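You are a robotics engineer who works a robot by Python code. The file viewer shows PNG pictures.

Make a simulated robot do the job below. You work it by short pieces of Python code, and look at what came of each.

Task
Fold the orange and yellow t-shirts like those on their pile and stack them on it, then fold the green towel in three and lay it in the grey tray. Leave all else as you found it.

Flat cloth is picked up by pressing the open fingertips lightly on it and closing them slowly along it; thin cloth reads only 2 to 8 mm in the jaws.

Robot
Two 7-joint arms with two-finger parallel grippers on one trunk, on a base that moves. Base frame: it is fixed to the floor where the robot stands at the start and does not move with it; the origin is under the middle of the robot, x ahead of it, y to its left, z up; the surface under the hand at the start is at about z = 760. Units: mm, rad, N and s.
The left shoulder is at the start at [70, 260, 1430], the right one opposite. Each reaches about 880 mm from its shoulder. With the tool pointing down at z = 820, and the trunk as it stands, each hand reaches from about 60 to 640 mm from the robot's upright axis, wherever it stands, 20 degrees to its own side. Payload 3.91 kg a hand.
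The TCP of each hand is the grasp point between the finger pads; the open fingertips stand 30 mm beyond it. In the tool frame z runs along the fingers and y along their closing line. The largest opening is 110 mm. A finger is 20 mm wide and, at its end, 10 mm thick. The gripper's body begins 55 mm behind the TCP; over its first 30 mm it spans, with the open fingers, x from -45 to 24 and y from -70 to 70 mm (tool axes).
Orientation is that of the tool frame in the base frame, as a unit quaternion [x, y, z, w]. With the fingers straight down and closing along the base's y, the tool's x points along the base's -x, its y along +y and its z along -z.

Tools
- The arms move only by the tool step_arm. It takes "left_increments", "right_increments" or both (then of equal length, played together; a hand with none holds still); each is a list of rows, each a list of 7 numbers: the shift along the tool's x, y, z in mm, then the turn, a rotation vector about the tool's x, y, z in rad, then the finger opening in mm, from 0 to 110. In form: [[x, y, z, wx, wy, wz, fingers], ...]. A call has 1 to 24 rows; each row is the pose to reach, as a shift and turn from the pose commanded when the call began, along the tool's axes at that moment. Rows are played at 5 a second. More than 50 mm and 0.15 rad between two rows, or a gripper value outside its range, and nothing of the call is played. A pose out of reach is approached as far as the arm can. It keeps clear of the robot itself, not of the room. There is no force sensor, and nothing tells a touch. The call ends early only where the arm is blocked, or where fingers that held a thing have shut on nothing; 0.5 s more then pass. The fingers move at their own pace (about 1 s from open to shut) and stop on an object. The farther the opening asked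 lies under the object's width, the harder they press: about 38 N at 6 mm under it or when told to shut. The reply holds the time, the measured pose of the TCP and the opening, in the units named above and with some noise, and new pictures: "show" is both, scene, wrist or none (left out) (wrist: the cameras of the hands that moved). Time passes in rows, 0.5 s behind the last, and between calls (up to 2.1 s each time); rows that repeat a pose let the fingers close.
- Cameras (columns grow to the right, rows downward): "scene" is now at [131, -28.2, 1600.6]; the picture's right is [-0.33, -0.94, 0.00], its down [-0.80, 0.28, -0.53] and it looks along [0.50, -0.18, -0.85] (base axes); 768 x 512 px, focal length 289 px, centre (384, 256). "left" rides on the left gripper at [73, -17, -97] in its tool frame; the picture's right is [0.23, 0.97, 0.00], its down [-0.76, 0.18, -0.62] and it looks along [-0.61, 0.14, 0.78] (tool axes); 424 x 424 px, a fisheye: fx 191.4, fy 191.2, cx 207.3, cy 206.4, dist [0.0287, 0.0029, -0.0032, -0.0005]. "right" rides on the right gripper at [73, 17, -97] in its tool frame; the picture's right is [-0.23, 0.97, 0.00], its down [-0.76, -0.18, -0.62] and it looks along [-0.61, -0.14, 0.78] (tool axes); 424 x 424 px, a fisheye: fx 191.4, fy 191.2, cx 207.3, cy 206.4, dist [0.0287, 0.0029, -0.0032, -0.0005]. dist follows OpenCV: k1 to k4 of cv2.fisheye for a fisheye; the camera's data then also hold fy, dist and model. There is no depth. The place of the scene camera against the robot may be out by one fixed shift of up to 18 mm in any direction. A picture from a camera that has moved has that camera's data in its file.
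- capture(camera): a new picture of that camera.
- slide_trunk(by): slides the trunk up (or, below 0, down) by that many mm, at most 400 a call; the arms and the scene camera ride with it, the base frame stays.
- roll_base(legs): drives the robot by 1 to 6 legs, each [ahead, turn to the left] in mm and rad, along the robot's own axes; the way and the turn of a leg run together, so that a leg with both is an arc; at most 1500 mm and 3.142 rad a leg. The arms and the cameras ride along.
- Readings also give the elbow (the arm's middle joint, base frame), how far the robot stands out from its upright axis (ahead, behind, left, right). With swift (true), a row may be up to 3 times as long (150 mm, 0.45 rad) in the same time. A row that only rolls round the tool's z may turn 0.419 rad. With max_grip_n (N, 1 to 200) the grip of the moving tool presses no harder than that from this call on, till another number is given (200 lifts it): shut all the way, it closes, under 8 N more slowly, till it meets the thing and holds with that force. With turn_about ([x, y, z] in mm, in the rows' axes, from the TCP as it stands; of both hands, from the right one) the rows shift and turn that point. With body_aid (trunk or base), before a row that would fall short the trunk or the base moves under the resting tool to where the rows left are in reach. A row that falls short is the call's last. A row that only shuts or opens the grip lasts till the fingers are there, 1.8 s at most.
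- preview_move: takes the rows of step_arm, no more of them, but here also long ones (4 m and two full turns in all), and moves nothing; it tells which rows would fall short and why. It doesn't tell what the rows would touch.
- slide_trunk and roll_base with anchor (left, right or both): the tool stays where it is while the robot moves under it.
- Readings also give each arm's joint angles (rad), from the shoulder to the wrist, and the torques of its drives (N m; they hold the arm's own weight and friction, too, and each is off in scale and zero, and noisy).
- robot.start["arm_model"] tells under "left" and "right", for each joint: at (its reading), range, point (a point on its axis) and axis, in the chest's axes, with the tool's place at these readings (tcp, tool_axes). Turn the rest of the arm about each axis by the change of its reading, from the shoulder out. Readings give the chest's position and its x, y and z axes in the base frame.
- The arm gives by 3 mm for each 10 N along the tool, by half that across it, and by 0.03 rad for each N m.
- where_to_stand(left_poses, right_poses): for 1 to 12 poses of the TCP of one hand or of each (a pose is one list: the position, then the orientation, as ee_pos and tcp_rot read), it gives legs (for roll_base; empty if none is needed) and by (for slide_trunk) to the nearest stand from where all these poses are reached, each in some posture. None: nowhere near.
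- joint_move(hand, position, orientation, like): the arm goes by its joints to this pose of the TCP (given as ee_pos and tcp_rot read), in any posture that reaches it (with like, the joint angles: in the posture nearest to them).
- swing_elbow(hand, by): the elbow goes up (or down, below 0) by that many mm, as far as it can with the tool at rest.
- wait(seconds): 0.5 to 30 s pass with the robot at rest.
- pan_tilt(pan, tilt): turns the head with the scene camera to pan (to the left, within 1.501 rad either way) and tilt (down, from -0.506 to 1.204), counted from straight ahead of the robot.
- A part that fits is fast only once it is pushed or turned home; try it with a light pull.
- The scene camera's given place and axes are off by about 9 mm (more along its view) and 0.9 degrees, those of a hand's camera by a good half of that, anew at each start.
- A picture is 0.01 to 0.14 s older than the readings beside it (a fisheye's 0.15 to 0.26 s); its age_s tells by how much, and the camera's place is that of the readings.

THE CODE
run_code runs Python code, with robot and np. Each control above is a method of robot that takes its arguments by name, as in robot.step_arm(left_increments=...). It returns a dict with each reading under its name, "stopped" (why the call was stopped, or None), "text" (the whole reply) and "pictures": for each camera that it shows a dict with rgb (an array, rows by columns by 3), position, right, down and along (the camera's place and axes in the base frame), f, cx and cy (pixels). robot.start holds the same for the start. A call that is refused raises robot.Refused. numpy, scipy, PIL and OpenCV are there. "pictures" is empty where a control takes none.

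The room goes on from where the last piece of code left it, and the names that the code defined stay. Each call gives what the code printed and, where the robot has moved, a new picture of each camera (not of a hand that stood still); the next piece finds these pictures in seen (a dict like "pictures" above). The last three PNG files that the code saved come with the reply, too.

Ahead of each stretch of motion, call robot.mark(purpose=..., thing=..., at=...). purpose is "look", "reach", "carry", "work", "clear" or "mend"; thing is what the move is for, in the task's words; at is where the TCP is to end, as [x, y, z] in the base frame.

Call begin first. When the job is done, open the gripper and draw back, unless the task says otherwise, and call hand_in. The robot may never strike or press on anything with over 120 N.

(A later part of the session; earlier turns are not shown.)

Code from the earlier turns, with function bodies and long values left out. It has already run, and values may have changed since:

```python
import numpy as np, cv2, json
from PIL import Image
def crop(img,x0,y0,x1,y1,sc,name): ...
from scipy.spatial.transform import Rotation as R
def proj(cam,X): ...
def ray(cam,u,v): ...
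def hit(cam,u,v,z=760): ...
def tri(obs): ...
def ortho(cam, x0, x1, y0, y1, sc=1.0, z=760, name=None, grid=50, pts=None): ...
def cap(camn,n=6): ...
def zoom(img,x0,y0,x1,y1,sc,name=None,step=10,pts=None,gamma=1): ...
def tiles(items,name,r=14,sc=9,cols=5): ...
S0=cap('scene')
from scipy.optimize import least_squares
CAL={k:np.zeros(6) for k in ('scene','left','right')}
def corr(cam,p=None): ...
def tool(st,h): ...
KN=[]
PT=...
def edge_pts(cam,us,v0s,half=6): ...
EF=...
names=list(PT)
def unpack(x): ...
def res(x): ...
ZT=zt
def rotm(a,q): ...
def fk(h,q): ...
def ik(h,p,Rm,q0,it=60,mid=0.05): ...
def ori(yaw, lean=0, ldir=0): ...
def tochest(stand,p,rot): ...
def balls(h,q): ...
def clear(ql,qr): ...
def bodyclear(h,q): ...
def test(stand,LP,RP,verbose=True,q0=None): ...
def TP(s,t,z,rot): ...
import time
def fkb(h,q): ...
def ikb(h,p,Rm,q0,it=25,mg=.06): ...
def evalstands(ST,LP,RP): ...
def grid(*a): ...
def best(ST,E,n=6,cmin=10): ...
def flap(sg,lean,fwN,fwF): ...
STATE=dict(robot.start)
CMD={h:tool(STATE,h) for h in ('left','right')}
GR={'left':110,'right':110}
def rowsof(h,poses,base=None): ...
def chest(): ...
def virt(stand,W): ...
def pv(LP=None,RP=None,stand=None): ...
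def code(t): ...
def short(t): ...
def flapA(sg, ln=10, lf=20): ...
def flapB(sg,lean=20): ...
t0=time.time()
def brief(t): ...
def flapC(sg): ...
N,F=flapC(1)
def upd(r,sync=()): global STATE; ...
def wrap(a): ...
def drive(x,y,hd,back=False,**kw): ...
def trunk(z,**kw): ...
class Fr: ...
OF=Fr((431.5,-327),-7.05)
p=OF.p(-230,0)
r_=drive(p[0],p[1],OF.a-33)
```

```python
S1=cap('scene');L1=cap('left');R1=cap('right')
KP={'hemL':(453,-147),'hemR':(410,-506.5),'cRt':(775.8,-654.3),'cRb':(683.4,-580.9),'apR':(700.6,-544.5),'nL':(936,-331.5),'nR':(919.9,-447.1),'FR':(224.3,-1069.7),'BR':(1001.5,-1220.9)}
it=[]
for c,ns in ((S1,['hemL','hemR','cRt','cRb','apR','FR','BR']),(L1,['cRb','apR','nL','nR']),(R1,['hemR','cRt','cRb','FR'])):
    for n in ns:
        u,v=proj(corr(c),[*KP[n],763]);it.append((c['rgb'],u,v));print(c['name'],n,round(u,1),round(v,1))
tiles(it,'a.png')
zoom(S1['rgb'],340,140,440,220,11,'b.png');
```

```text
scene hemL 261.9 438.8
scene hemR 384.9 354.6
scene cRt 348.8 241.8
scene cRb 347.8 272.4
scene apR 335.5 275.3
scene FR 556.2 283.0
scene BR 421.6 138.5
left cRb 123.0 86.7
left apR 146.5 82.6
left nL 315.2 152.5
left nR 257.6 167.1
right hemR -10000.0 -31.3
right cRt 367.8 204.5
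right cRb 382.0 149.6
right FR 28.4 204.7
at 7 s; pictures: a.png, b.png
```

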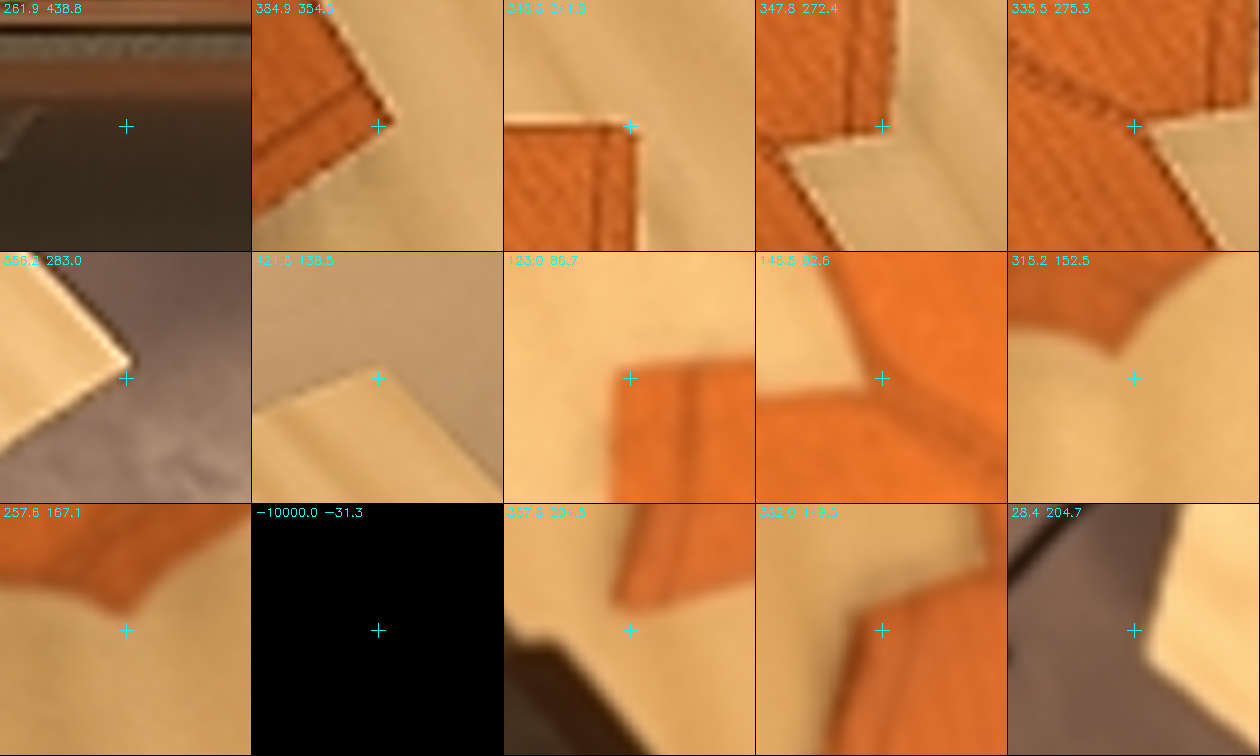

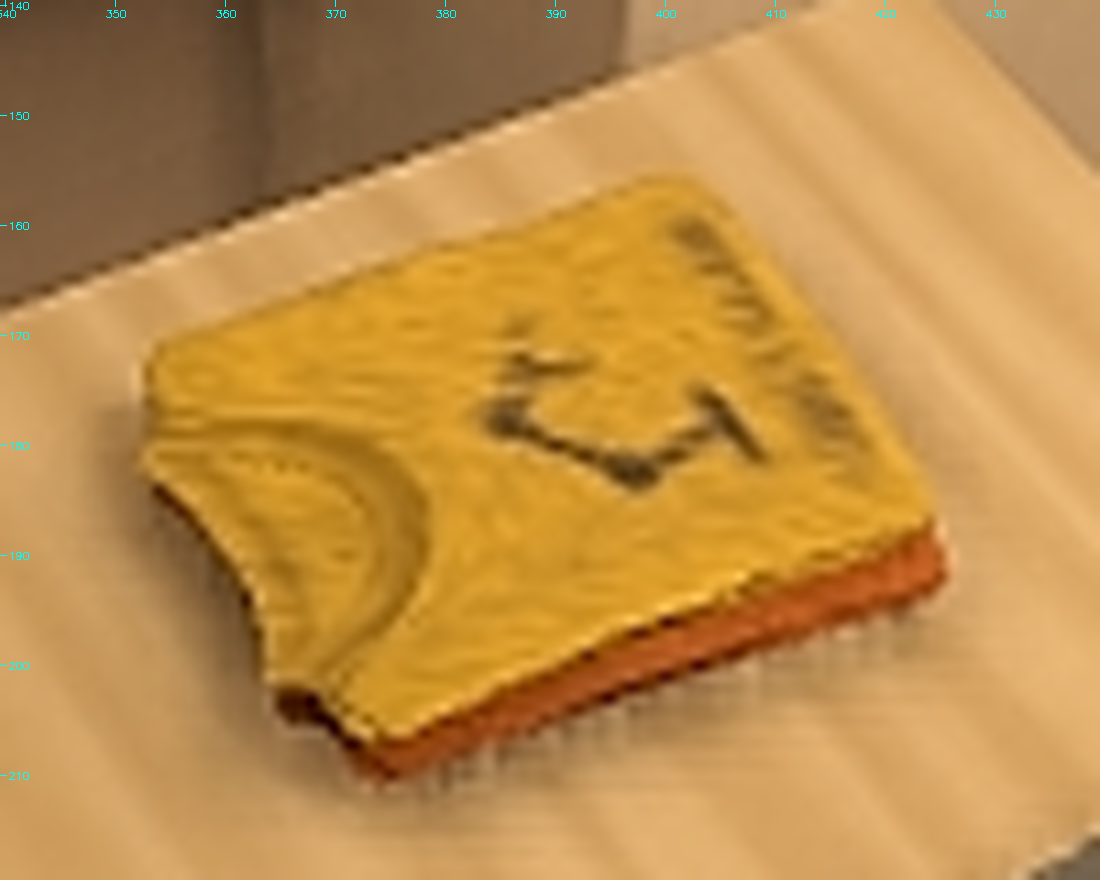

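```python
PT['hemR']+= [(S1,386.7,354.0)]
PT['cRt']=[(S0,471.5,197.7),(S1,349.8,241.7),(R1,365.6,202.3)]
PT['cRb']=[(S0,466.2,219.4),(S1,348.6,273.1),(L1,121.0,85.6),(R1,379.2,147.7)]
PT['apR']=[(S0,455.5,218.5),(S1,336.8,275),(L1,145.2,83.6)]
PT['nL']+=[(L1,313.2,150.2)]
PT['nR']=[(S0,409.7,185.3),(L1,257.4,165.6)]
PT['FR']=[(S0,664,284),(S1,557,281.2),(R1,30,207.6)]
def fit(ztprior=(760,8)):
    global names,ZT,KP
    names=list(PT)
    def res(x):
        cal,zt,ang,d,fo,pts=unpack(x);r=[]
        r+=list(cal['scene']/np.array([12,12,14,.012,.012,.012]))
        for k in ('left','right'): r+=list(cal[k]/np.array([3.5,3.5,5,.008,.008,.008]))
        r.append((zt-ztprior[0])/ztprior[1]);r+=list(fo/1.5)
        for c,X,uv,sg in KN: r+=list((proj(corr(c,cal[c['name']]),X)-uv)/sg)
        for n,p in zip(names,pts):
            for c,u,v in PT[n]: r+=list((proj(corr(c,cal[c['name']]),[p[0],p[1],zt+(0 if n=='FR' else 2.5+fo[1])])-[u,v])/.7)
        for c,u,v in EF:
            X=hit(corr(c,cal[c['name']]),u,v,zt);r.append((X[0]*np.cos(ang)+X[1]*np.sin(ang)-d)/(3 if c['name']=='scene' else 2))
        return np.array(r)
    x0=np.r_[CAL['scene'],CAL['left'],CAL['right'],760,-.19,425,0,0,np.concatenate([hit(corr(PT[n][0][0]),*PT[n][0][1:])[:2] for n in names])]
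    sol=least_squares(res,x0,x_scale=np.r_[[1,1,1,.002,.002,.002]*3,1,.002,1,1,1,np.ones(2*len(names))],loss='soft_l1')
    cal,zt,ang,d,fo,pts=unpack(sol.x);CAL.update(cal);ZT=zt;KP=dict(zip(names,pts))
    print(round(sol.cost,1),{k:v.round(4) for k,v in cal.items()},'zt',zt.round(1),np.sqrt(np.linalg.inv(sol.jac.T@sol.jac)[18,18]).round(1),np.degrees(ang).round(2),d.round(1),fo.round(1))
    print(np.abs(res(sol.x)).max())
fit()
for n in KP: print(n,KP[n].round(1),OF.inv(KP[n]).round(1))
for n,a,b in [('elbowlogo',(460+325/5-.5,120+217/5-.5),(397.3,182.6)),('wristlogo',(460+275/5-.5,120+186/5-.5),(385.6,177.3)),('base',(460+370/5-.5,120+210/5-.5),(405.5,178.2))]:
    print(n,tri([(corr(S0),*a),(corr(S1),*b)]))
ortho(corr(S1),700,1080,-1150,-750,2.5,z=795,name='a.png');
```

```text
14.0 {'scene': array([  9.8487, -14.3046,  -6.9333,  -0.0072,   0.0184,  -0.0032]), 'left': array([-0.3741,  1.6942,  0.2318, -0.0055, -0.0061,  0.0069]), 'right': array([ 0.5508,  2.8934,  8.1618, -0.0053,  0.0081,  0.0023])} zt 756.6 1.8 -10.88 424.3 [-0.   0.3]
1.976564311244715
hemL [ 452. -147.] [ -1.7 181.1   0. ]
hemR [ 407.9 -510.2] [  -1.  -184.8    0. ]
cLt [841.  -95.6] [378.  279.9   0. ]
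cLb [ 734.4 -145. ] [278.2 217.8   0. ]
apL [ 744.6 -181.3] [292.9 183.1   0. ]
nL [ 933.6 -331.9] [498.9  56.7   0. ]
cRt [ 773.2 -655.8] [ 379.5 -284.3    0. ]
cRb [ 680.2 -582.3] [ 278.1 -222.8    0. ]
apR [ 700.5 -546.9] [ 294.  -185.3    0. ]
nR [ 919.3 -445.9] [498.8 -58.1   0. ]
FR [  223.1 -1085.2] [-113.8 -778.1    0. ]
elbowlogo (array([ 853.15660698, -943.55425047,  792.18117004]), [np.float64(1.2), np.float64(1.2)])
wristlogo (array([ 905.27578126, -930.16629827,  787.38966732]), [np.float64(1.0), np.float64(1.0)])
base (array([ 845.15656122, -979.1780898 ,  797.51886058]), [np.float64(0.0), np.float64(0.0)])
at 7 s; pictures: a.png
```

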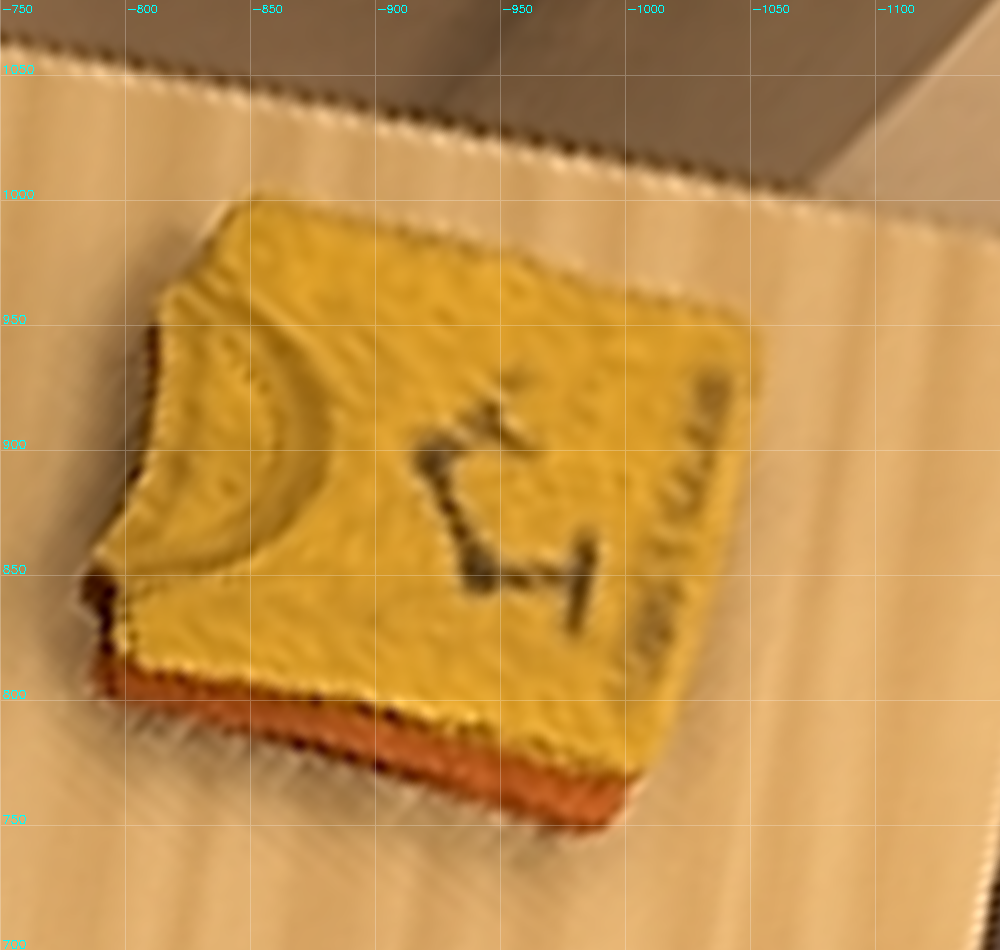

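```python
from scipy.interpolate import PchipInterpolator
from scipy.spatial.transform import Slerp
ZT=757.5
def T(fr,s,t,z,rot,g=None):
    # fingertip centre at (s,t), z above the table; rot in frame fr
    r_=fr.R*rot;p=fr.p(s,t,ZT+z)-30*r_.apply([0,0,1])
    return (p,r_) if g is None else (p,r_,g)
def dense(h,W,ns,start=None):
    W=[start or (*CMD[h],GR[h])]+list(W);g=[W[0][2]]
    for w in W[1:]: g.append(w[2] if len(w)>2 else g[-1])
    k=np.r_[0,np.cumsum(ns)];tt=np.arange(1,k[-1]+1)
    rs=Slerp(k,R.concatenate([w[1] for w in W]))(tt)
    tip=PchipInterpolator(k,np.array([w[0]+30*w[1].apply([0,0,1]) for w in W]))(tt);gs=np.interp(tt,k,g)
    return [(tip[i]-30*rs[i].apply([0,0,1]),rs[i],float(gs[i])) for i in range(len(tt))]
def autons(WL,WR,v=40,w=.125):
    n=len(WL or WR);ns=np.ones(n,int)
    for h,W in (('left',WL),('right',WR)):
        if not W: continue
        A=[CMD[h]]+list(W)
        for i in range(n):
            ns[i]=max(ns[i],int(np.ceil(np.linalg.norm(A[i+1][0]-A[i][0])/v)),int(np.ceil((A[i][1].inv()*A[i+1][1]).magnitude()/w)))
    return ns
def okrows(h,D,mul=1):
    A=[CMD[h]]+D
    return [i for i in range(len(D)) if np.linalg.norm(A[i+1][0]-A[i][0])>49.5*mul or (A[i][1].inv()*A[i+1][1]).magnitude()>.148*mul]
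def plan(WL=None,WR=None,ns=None,v=40,mul=1):
    a=autons(WL,WR,v*mul,.135*mul);ns=a if ns is None else np.maximum(a,ns)
    for rep in range(30):
        D={h:dense(h,W,ns) for h,W in (('left',WL),('right',WR)) if W}
        bad=[i for h in D for i in okrows(h,D[h],mul)]
        if not bad: break
        ns[np.searchsorted(np.cumsum(ns),bad[0],side='right')]+=1
    return D
def pvD(D,stand=None):
    n=len(next(iter(D.values())));idx=np.unique(np.linspace(0,n-1,min(n,24)).round().astype(int))
    return pv(*[[D[h][i] for i in idx] if h in D else None for h in ('left','right')],stand=stand)['text']
def tip(h):
    p,r_=tool(STATE,h);return p+30*r_.apply([0,0,1])
def report(hs=('left','right')):
    for h in hs:
        p,r_=tool(STATE,h)
        print(h,'tip',tip(h).round(1),'err',(p-CMD[h][0]).round(1),'rot',(r_*CMD[h][1].inv()).as_rotvec().round(3),'gap',STATE[h+'_finger_gap'],'q',STATE[h+'_joint angles'],'tq',STATE[h+'_joint torques'][:4])
    print('clock',STATE['clock'],'chest',chest().round(1))
def play(D,force=False,**kw):
    if not force:
        t=pvD(D)
        if 'every row is in reach' not in t: print('NOT PLAYED:',t);return False
    n=len(next(iter(D.values())));nc=-(-n//24);cut=np.linspace(0,n,nc+1).round().astype(int)
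    for a,b in zip(cut[:-1],cut[1:]):
        r=upd(robot.step_arm(**{h+'_increments':rowsof(h,D[h][a:b]) for h in D},**kw))
        for h in D: CMD[h]=D[h][b-1][:2];GR[h]=D[h][b-1][2]
        if r.get('stopped') or 'short' in r['text']:
            print(r['text'][:600])
            for h in D: CMD[h]=tool(STATE,h)
            report(D);return False
    print('rows',n);report(D);return True
def go(WL=None,WR=None,ns=None,v=40,mul=1,**kw): return play(plan(WL,WR,ns,v,mul),**kw)
def sync(hs=('left','right')):
    for h in hs: CMD[h]=tool(STATE,h)
def mark(purpose,thing,w): robot.mark(purpose=purpose,thing=thing,at=[float(round(a,1)) for a in (w[0] if isinstance(w,tuple) else w)])
OF=Fr((430,-328.6),-6.95)
def flapD(fr,sg,ln=0,lf=0):
    N=[T(fr,30,sg*160,50,ori(0,ln,0)),T(fr,30,sg*160,0,ori(0,ln,0)),T(fr,30,sg*110,50,ori(0,ln,0)),T(fr,30,sg*40,12,ori(0,ln,0)),T(fr,30,sg*15,40,ori(0,ln,0))]
    F=[T(fr,361,sg*245,50,ori(sg*31,lf,sg*31)),T(fr,361,sg*245,0,ori(sg*31,lf,sg*31)),T(fr,365,sg*100,130,ori(0,20,sg*45)),T(fr,365,-sg*45,12,ori(-sg*25,30,sg*65)),T(fr,365,-sg*75,40,ori(-sg*25,30,sg*65))]
    return N,F
c_=chest()
for z in (1430,1405,1385,1365):
    for ln,lf in ((0,0),(0,8),(5,15)):
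        N,F=flapD(OF,-1,ln,lf);print(z,ln,lf,brief(pvD(plan(F,N),(c_[0],c_[1],c_[2],z))))
```

```text
1430 0 0 left row 9, 10, 11, 12, 13, 19 (row 9: the arm is stretched; short by 13.0 mm and 0.0 rad | right row 21, 22, 23, 24 (row 21: the arm would meet the robot's body; short by 14.0 mm and 0.0 rad
1430 0 8 left row 11, 12, 13 (row 11: the arm is stretched; short by 25.0 mm and 0.0 rad | right row 21, 22, 23, 24 (row 21: the arm would meet the robot's body; short by 14.0 mm and 0.0 rad
1430 5 15 left row 12 (row 12: the arm is stretched; short by 18.0 mm and 0.0 rad | right row 24 (row 24: the arm would meet the robot's body; short by 23.0 mm and 0.0 rad
1405 0 0 left row 10, 11, 12, 13 (row 10: the arm is stretched; short by 9.0 mm and 0.0 rad | right row 21, 22, 23, 24 (row 21: the arm would meet the robot's body; short by 8.0 mm and 0.0 rad
1405 0 8 left row 12 (row 12: the arm is stretched; short by 20.0 mm and 0.0 rad | right row 21, 22, 23, 24 (row 21: the arm would meet the robot's body; short by 8.0 mm and 0.0 rad
1405 5 15 right row 24 (row 24: the arm would meet the robot's body; short by 17.0 mm and 0.0 rad
1385 0 0 left row 11, 12 (row 11: the arm is stretched; short by 20.0 mm and 0.0 rad | right row 21, 22, 23, 24 (row 21: the arm would meet the robot's body; short by 14.0 mm and 0.0 rad
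1385 0 8 left row 19 (row 19: the arm would meet the robot's body; short by 11.0 mm and 0.017 rad | right row 21, 22, 23, 24 (row 21: the arm would meet the robot's body; short by 14.0 mm and 0.0 rad
1385 5 15 right row 24 (row 24: the arm would meet the robot's body; short by 17.0 mm and 0.0 rad
1365 0 0 left row 1, 12, 19, 20, 21, 22, 23, 24 (row 1: the arm would meet the robot's body; short by 20.0 mm and 0.0 rad | right row 1, 2, 3, 4, 5, 6, 7, 8, 9, 10, 21, 22, 23, 24 (row 1: the arm would meet the robot's body; short by 19.0 mm and 0.017 rad
1365 0 8 left row 1, 19, 20, 21, 22, 23, 24 (row 1: the arm would meet the robot's body; short by 20.0 mm and 0.0 rad | right row 1, 2, 3, 4, 5, 6, 7, 8, 9, 10, 21, 22, 23, 24 (row 1: the arm would meet the robot's body; short by 19.0 mm and 0.017 rad
1365 5 15 left row 1, 18 (row 1: the arm would meet the robot's body; short by 11.0 mm and 0.0 rad | right row 1, 2, 3, 4, 24 (row 1: the arm would meet the robot's body; short by 19.0 mm and 0.017 rad
at 7 s; pictures: scene
```

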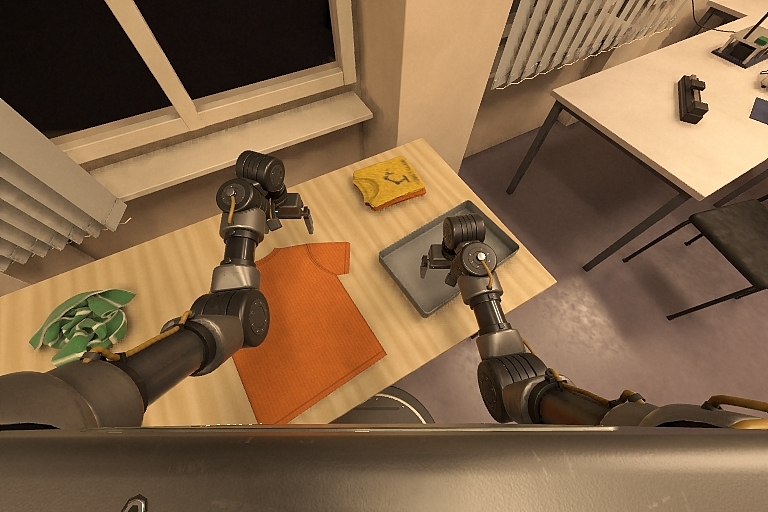

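```python
def flapE(fr,sg,lf=12,ne=(0,10,0),fe=(25,30,55)):
    ro=ori(sg*ne[0],ne[1],sg*ne[2])
    N=[T(fr,30,sg*160,40,ori(0)),T(fr,30,sg*160,0,ori(0)),T(fr,30,sg*110,50,ori(sg*ne[0]/2,ne[1]/2,sg*ne[2])),T(fr,30,sg*40,12,ro),T(fr,30,sg*18,10,ro),T(fr,30,sg*25,50,ro)]
    rf=ori(-sg*fe[0],fe[1],sg*fe[2])
    F=[T(fr,361,sg*245,40,ori(sg*31,lf,sg*31)),T(fr,361,sg*245,0,ori(sg*31,lf,sg*31)),T(fr,365,sg*100,130,ori(0,25,sg*40)),T(fr,365,-sg*45,12,rf),T(fr,365,-sg*70,10,rf),T(fr,365,-sg*75,50,rf)]
    return N,F
for z in (1400,1385):
    for lf in (8,12):
      for ne in ((0,10,0),(0,15,0),(0,10,-45),(15,15,0),(-15,15,0),(0,20,0)):
        N,F=flapE(OF,-1,lf,ne);print(z,lf,ne,brief(pvD(plan(F,N),(c_[0],c_[1],c_[2],z))))
```

```text
1400 8 (0, 10, 0) left row 11 (row 11: the arm is stretched; short by 14.0 mm and 0.0 rad
1400 8 (0, 15, 0) left row 11 (row 11: the arm is stretched; short by 14.0 mm and 0.0 rad
1400 8 (0, 10, -45) left row 11 (row 11: the arm is stretched; short by 14.0 mm and 0.0 rad
1400 8 (15, 15, 0) left row 11 (row 11: the arm is stretched; short by 14.0 mm and 0.0 rad
1400 8 (-15, 15, 0) left row 11 (row 11: the arm is stretched; short by 14.0 mm and 0.0 rad
1400 8 (0, 20, 0) left row 11 (row 11: the arm is stretched; short by 14.0 mm and 0.0 rad
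1400 12 (0, 10, 0) every row is in reach
1400 12 (0, 15, 0) every row is in reach
1400 12 (0, 10, -45) every row is in reach
1400 12 (15, 15, 0) every row is in reach
1400 12 (-15, 15, 0) every row is in reach
1400 12 (0, 20, 0) every row is in reach
1385 8 (0, 10, 0) every row is in reach
1385 8 (0, 15, 0) every row is in reach
1385 8 (0, 10, -45) every row is in reach
1385 8 (15, 15, 0) every row is in reach
1385 8 (-15, 15, 0) every row is in reach
1385 8 (0, 20, 0) every row is in reach
1385 12 (0, 10, 0) every row is in reach
1385 12 (0, 15, 0) every row is in reach
1385 12 (0, 10, -45) every row is in reach
1385 12 (15, 15, 0) every row is in reach
1385 12 (-15, 15, 0) every row is in reach
1385 12 (0, 20, 0) every row is in reach
at 7 s; pictures: scene
```

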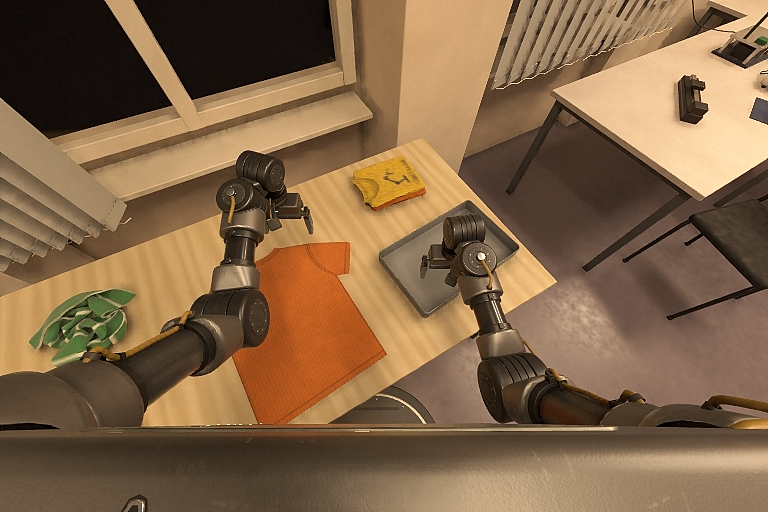

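```python
wl=T(OF,361,-245,65,ori(-31,8,-31),46);wr=T(OF,30,-158,65,ori(0),46)
mark('reach','orange t-shirt',T(OF,361,-245,0,ori(-31,8,-31)))
if go([wl],[wr],ns=[10]):
    trunk(1385);report()
    def view(fr,cam,s0,s1,t0,t1,sc,name=None,z=None,pts=None,grid=50):
        c=dict(corr(cam));Ri=fr.R.inv();c['position']=Ri.apply(c['position']-[fr.o[0],fr.o[1],0])
        for k in ('right','down','along'): c[k]=Ri.apply(c[k])
        return ortho(c,s0,s1,t0,t1,sc,ZT+3 if z is None else z,name,grid,pts)
    L2=cap('left');R2=cap('right')
    a=view(OF,L2,250,450,-350,-150,3,grid=20);b=view(OF,R2,-80,120,-260,-60,3,grid=20)
    Image.fromarray(np.hstack([a,b])).save('a.png')
```

```text
rows 10
left tip [ 758.7 -616.4  822.7] err [-0.1 -1.   0.2] rot [ 0.003 -0.003 -0.003] gap 46.4 q [0.717, -0.136, -0.328, 0.529, -0.145, -1.115, 0.51] tq [21.57, -3.36, 0.21, 8.09]
right tip [ 440.4 -489.5  822.1] err [-0.5 -0.4 -0.4] rot [-0.    -0.006  0.001] gap 45.6 q [0.024, -0.031, -0.806, 1.595, -0.091, -1.63, 0.321] tq [6.7, -7.14, 0.02, 7.03]
clock 9.9 chest [ 198.8 -292.6  -39.9 1429.9]
[ 198.7 -292.   -39.9 1385.1]
left tip [ 758.7 -615.6  777.9] err [0. 0. 0.] rot [0. 0. 0.] gap 46.4 q [0.717, -0.133, -0.332, 0.531, -0.152, -1.115, 0.518] tq [21.6, -3.95, 0.44, 7.7]
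right tip [ 440.6 -488.9  778.2] err [0. 0. 0.] rot [0. 0. 0.] gap 45.6 q [0.021, -0.038, -0.778, 1.595, -0.178, -1.634, 0.38] tq [8.04, -6.73, 0.15, 7.11]
clock 11.0 chest [ 198.7 -292.   -39.9 1385.1]
at 11 s; pictures: scene, right, left, a.png
```

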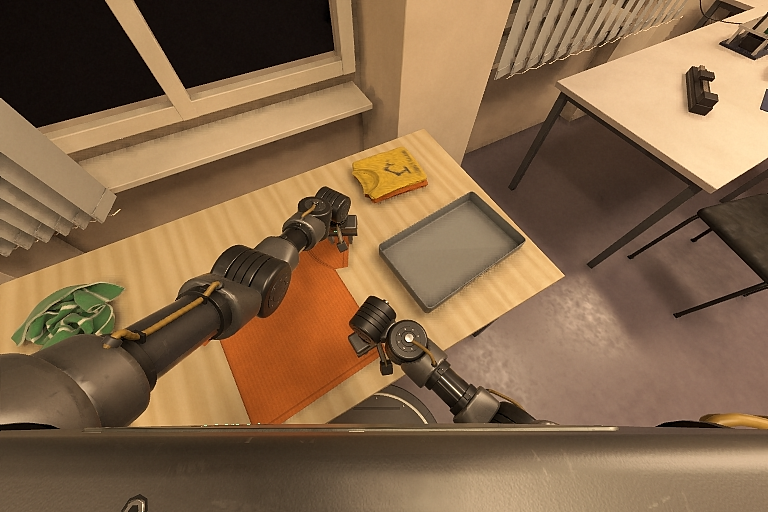

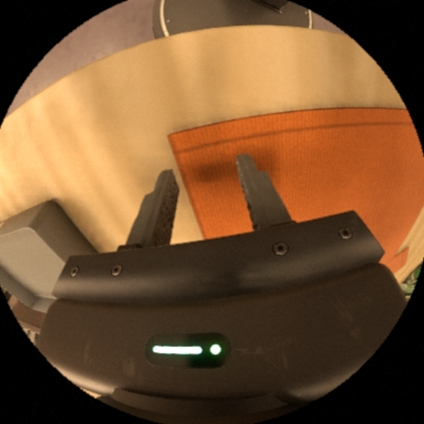

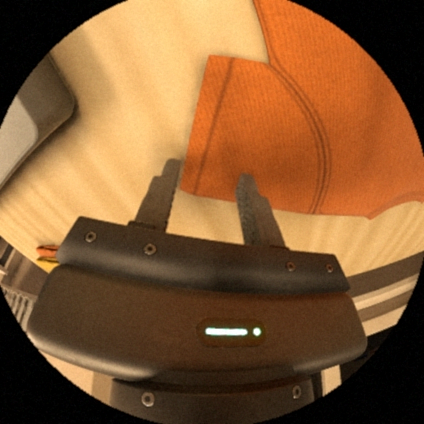

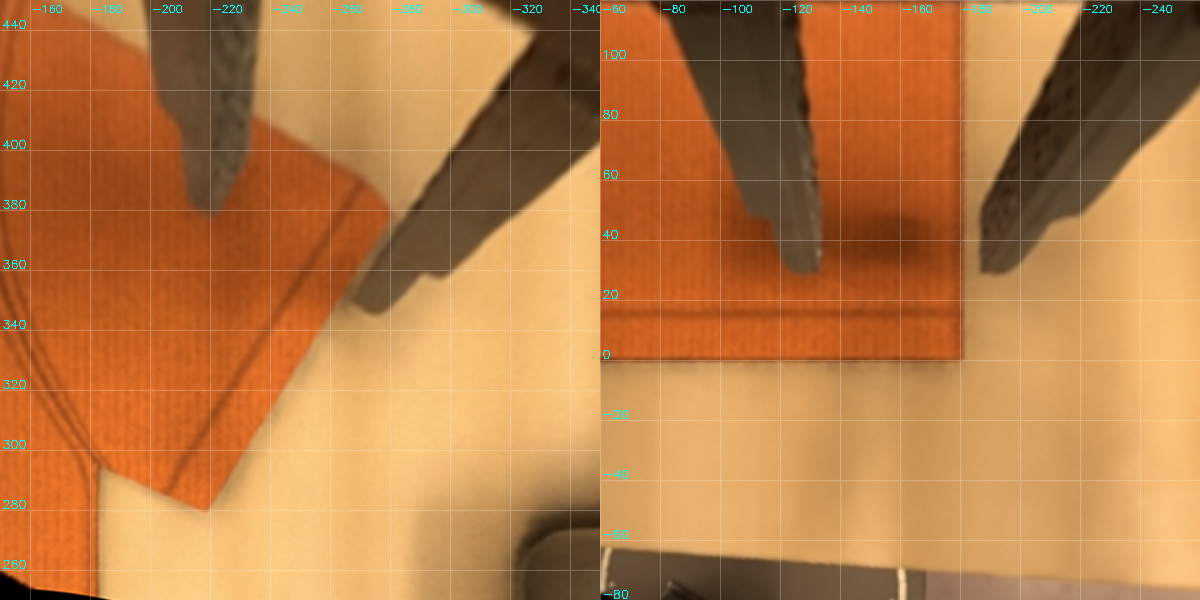

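```python
wl=T(OF,363,-240,1.5,ori(-31,8,-31),46);wr=T(OF,28,-152,0.5,ori(0),46)
go([wl],[wr],ns=[4])
```

```text
rows 4
left tip [ 760.8 -612.7  763.9] err [-0.6 -1.8  4.9] rot [-0.004 -0.003  0.   ] gap 46.4 q [0.777, -0.152, -0.319, 0.347, -0.126, -0.991, 0.487] tq [16.48, -0.74, 1.04, 4.28]
right tip [ 439.6 -483.2  761.7] err [ 0.3 -0.3  3.7] rot [ 0.     0.002 -0.001] gap 45.4 q [0.033, -0.04, -0.803, 1.527, -0.168, -1.583, 0.396] tq [4.38, -4.26, -0.12, 3.45]
clock 12.1 chest [ 196.4 -291.4  -39.9 1385.6]
at 12 s; pictures: scene, right, left
```

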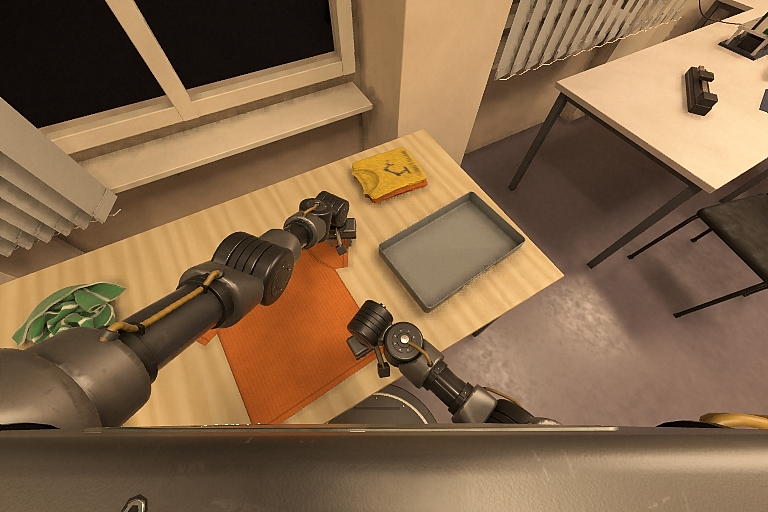

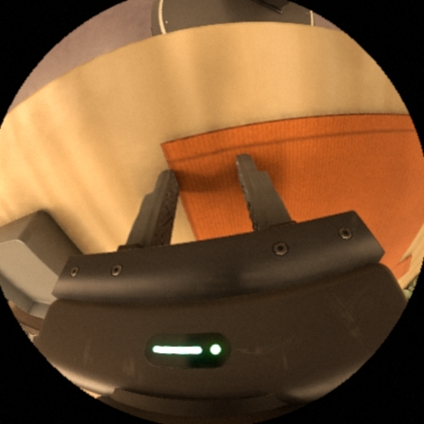

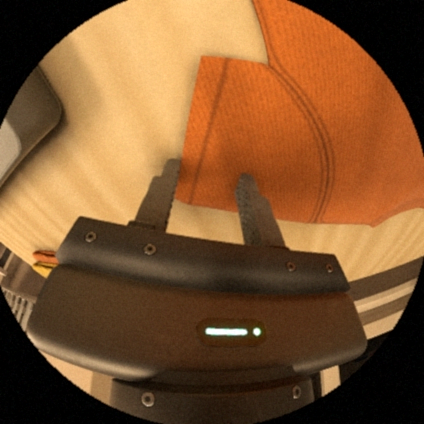

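```python
ZT=760.
wl=T(OF,363,-240,1.5,ori(-31,8,-31),40);wr=T(OF,28,-152,-0.3,ori(0),40)
go([wl,(*wl[:2],0),(*wl[:2],0)],[wr,(*wr[:2],0),(*wr[:2],0)],ns=[1,7,1])
def both(name='a.png',sc=2.5,box=(80,60,330,280)):
    Lc=cap('left',3);Rc=cap('right',3)
    Image.fromarray(np.hstack([zoom(Lc['rgb'],*box,sc,step=50),zoom(Rc['rgb'],*box,sc,step=50)])).save(name);return Lc,Rc
both();
```

```text
rows 9
left tip [ 761.6 -612.1  764.1] err [ 0.3 -1.2  2.6] rot [-0.005 -0.     0.003] gap 3.2 q [0.763, -0.145, -0.321, 0.386, -0.133, -1.012, 0.494] tq [17.97, -3.61, 0.01, 5.33]
right tip [ 440.3 -482.4  761.9] err [0.9 0.6 2.2] rot [-0.002  0.     0.003] gap 3.4 q [0.035, -0.038, -0.812, 1.531, -0.166, -1.583, 0.4] tq [6.18, -4.5, 0.64, 4.47]
clock 15.8 chest [ 197.8 -291.5  -39.9 1385.2]
at 16 s; pictures: scene, right, left, a.png
```

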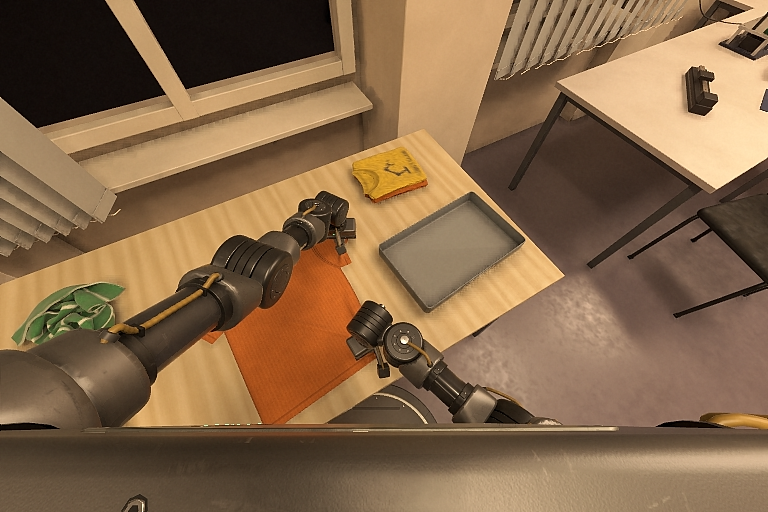

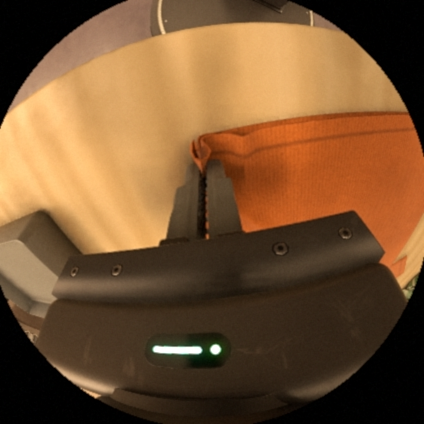

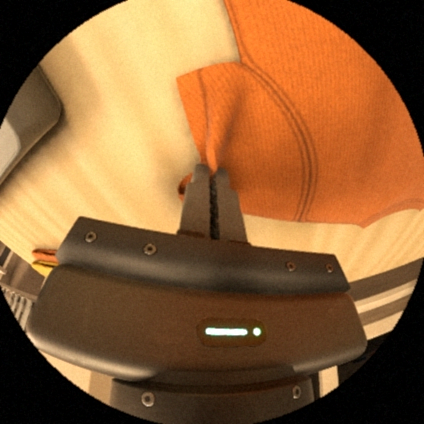

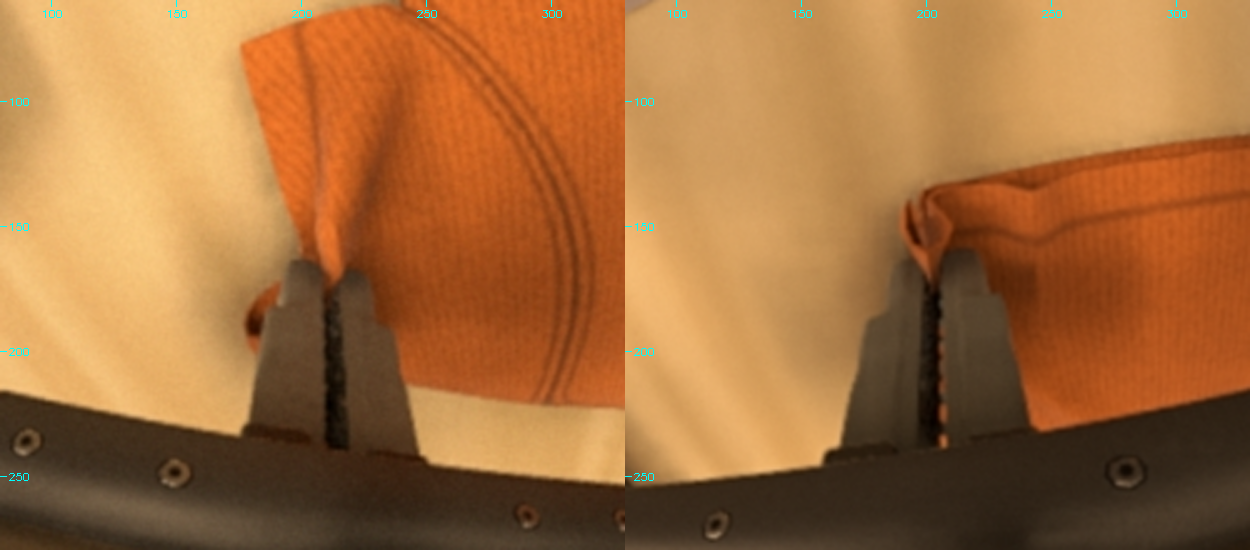

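```python
S=cap('scene');Lc=cap('left');Rc=cap('right')
a=view(OF,S,-80,560,-340,340,1.2);b=view(OF,Lc,-80,560,-340,340,1.2)
Image.fromarray(np.hstack([a,b])).save('a.png')
view(OF,Rc,-80,260,-340,340,1.5,'b.png');
```

```text
at 17 s; pictures: a.png, b.png
```

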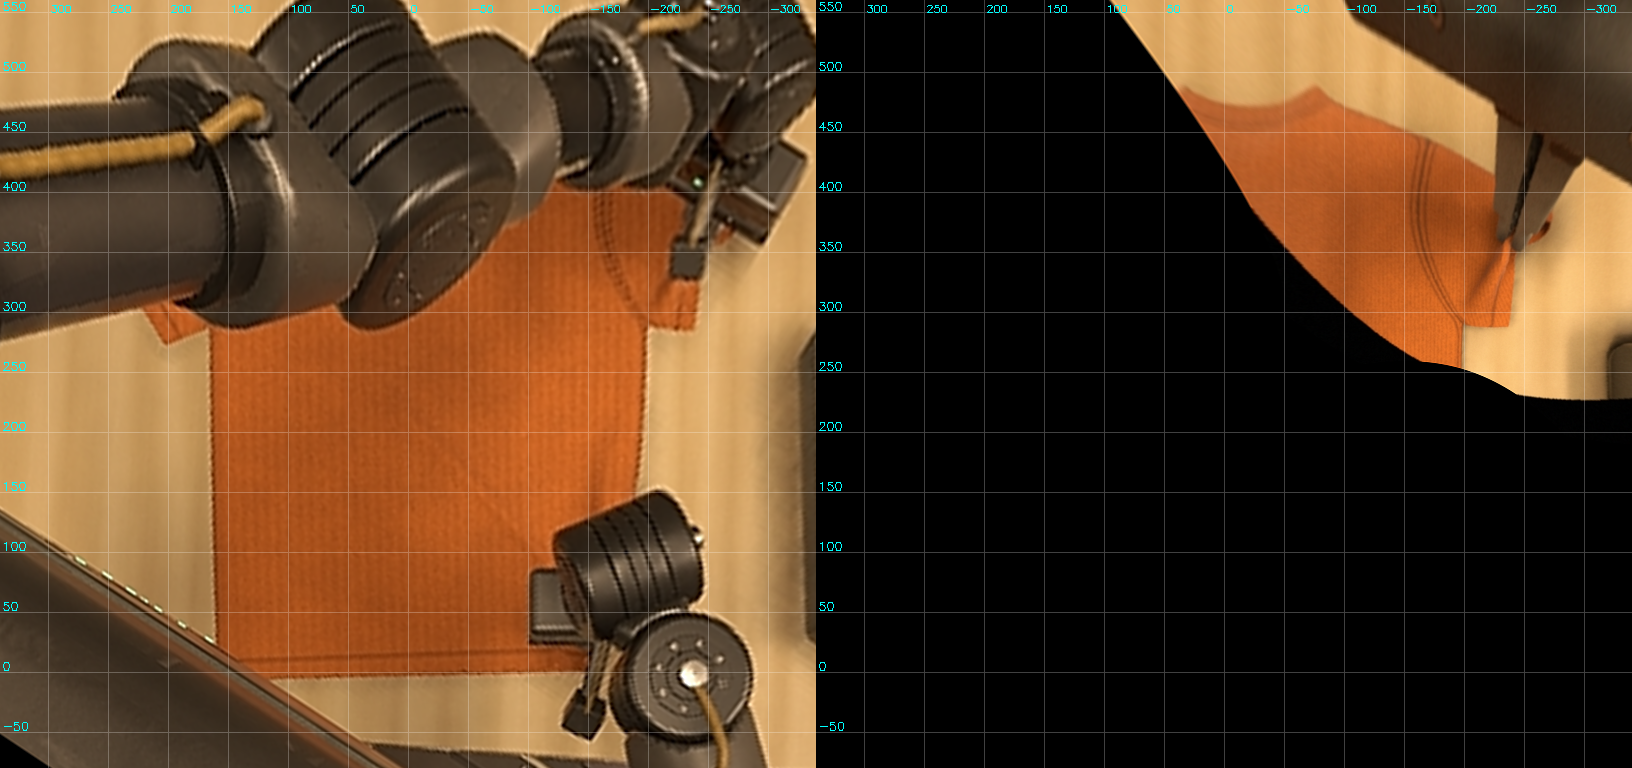

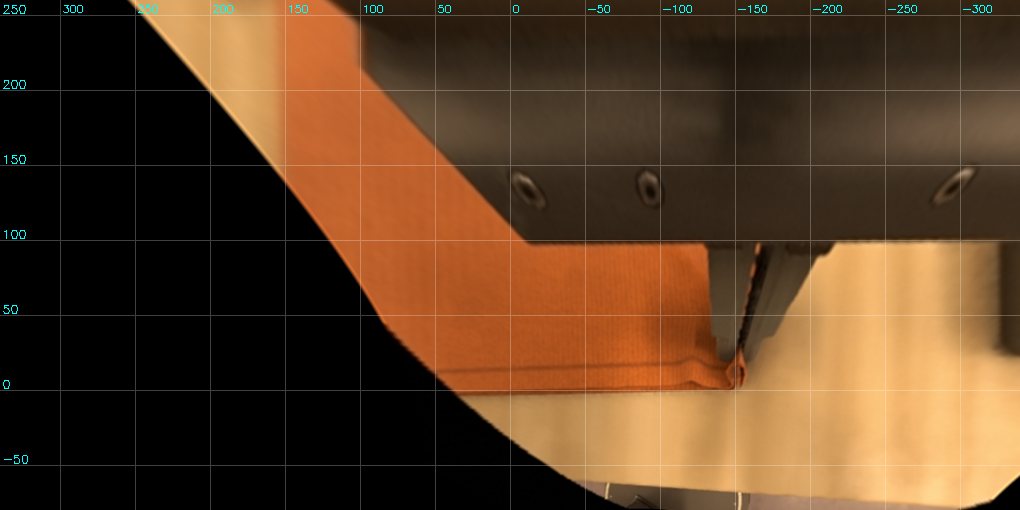

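```python
for ne in ((25,-70),(20,-60),(15,-45),(10,0)):
    N=[T(OF,28,-140,24,ori(0,ne[0]*.2,ne[1])),T(OF,28,-114,38,ori(0,ne[0]*.5,ne[1])),T(OF,28,-90,28,ori(0,ne[0]*.8,ne[1])),T(OF,28,-74,13,ori(0,ne[0],ne[1]))]
    F=[T(OF,365,-195,75,ori(-18,16,-35)),T(OF,366,-111,120,ori(0,25,-45)),T(OF,366,-32,78,ori(14,30,-55)),T(OF,365,15,14,ori(25,32,-62))]
    D=plan(F,N,ns=[4,4,4,4]);t=pvD(D);print(ne,brief(t))
    if 'every row' in t: break
mark('work','orange t-shirt',F[-1]);play(D)
def look(fr,s0=-80,s1=560,t0=-340,t1=340,sc=1.2,hands=('left','right')):
    global S,Lc,Rc
    S=cap('scene');Lc=cap('left',3);Rc=cap('right',3)
    view(fr,S,s0,s1,t0,t1,sc*1.2,'a.png')
    Image.fromarray(np.hstack([zoom(c['rgb'],0,0,424,300,1.8,step=50) for c in (Lc,Rc)])).save('b.png')
look(OF)
```

```text
(25, -70) right row 15, 16 (row 15: the arm would meet the robot's body; short by 6.0 mm and 0.017 rad
(20, -60) every row is in reach
rows 16
left tip [ 793.5 -357.2  773.7] err [-0.6  0.6 -0.2] rot [0.    0.005 0.006] gap 3.1 q [0.18, -0.127, 0.852, 1.401, -0.899, -1.15, 1.044] tq [10.72, 2.23, -1.2, 8.12]
right tip [ 449.  -406.2  771.9] err [ 0.4 -0.6 -1.1] rot [-0.005  0.005 -0.006] gap 3.4 q [0.311, -0.082, -1.574, 1.419, -0.01, -1.665, 0.986] tq [8.59, -8.8, 2.56, 5.8]
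clock 20.6 chest [ 198.9 -292.   -39.9 1385.4]
at 21 s; pictures: scene, right, left, a.png, b.png
```

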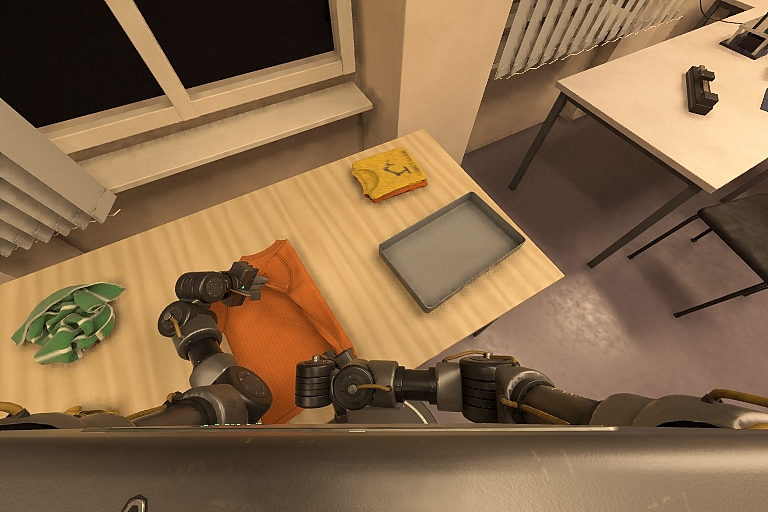

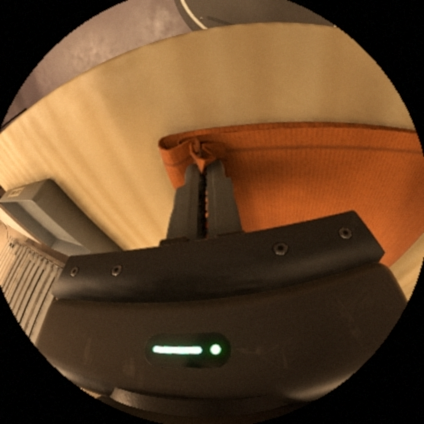

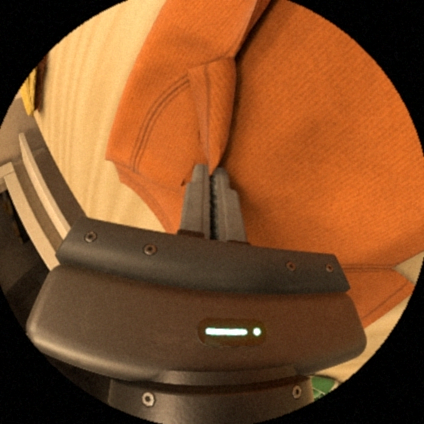

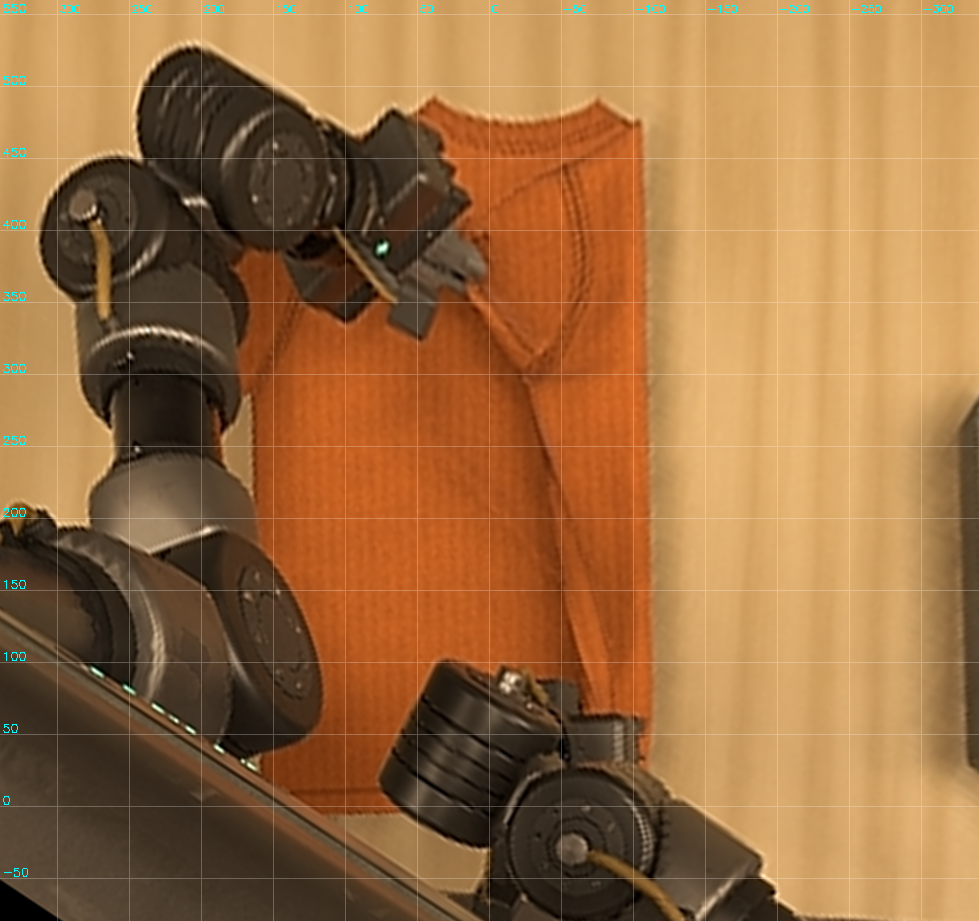

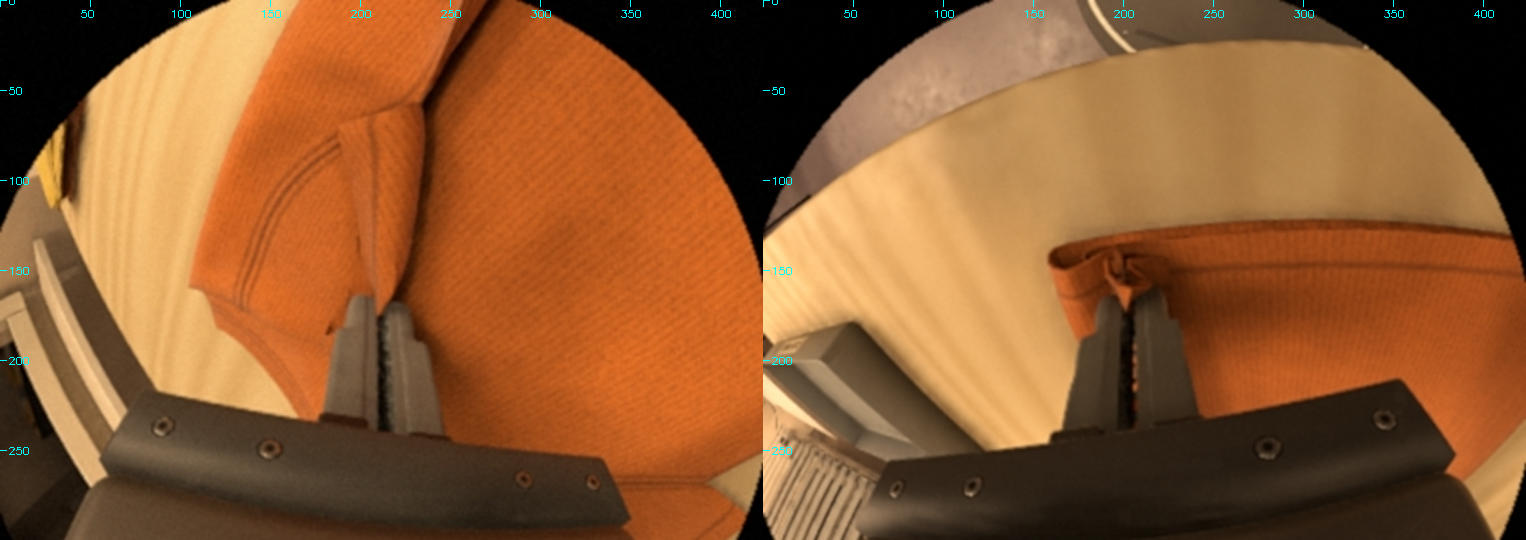

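```python
rn=ori(0,16,-45);rn2=ori(0,14,-15);rf=ori(25,28,-58)
N=[T(OF,28,-56,15,rn,36),T(OF,28,-28,18,rn2,44),T(OF,35,-30,55,rn2,46)]
F=[T(OF,358,32,19,rf,36),T(OF,350,64,22,rf,44),T(OF,345,75,70,ori(20,25,-45),46)]
mark('clear','orange t-shirt',F[-1])
go(F,N,ns=[5,4,3]);look(OF)
```

```text
rows 12
left tip [ 780.2 -296.2  829.2] err [-1.3 -0.4 -0.8] rot [0.002 0.002 0.006] gap 44.5 q [0.161, -0.197, 0.969, 1.738, -1.14, -1.398, 1.096] tq [8.99, 2.64, -1.73, 7.74]
right tip [ 461.7 -363.4  814.5] err [ 0.6 -0.8 -0.5] rot [-0.001  0.001  0.   ] gap 44.5 q [0.227, -0.051, -1.436, 1.621, -0.037, -1.597, 0.906] tq [7.34, -8.65, 1.24, 6.65]
clock 23.6 chest [ 198.9 -292.8  -39.9 1385.3]
at 24 s; pictures: scene, right, left, a.png, b.png
```

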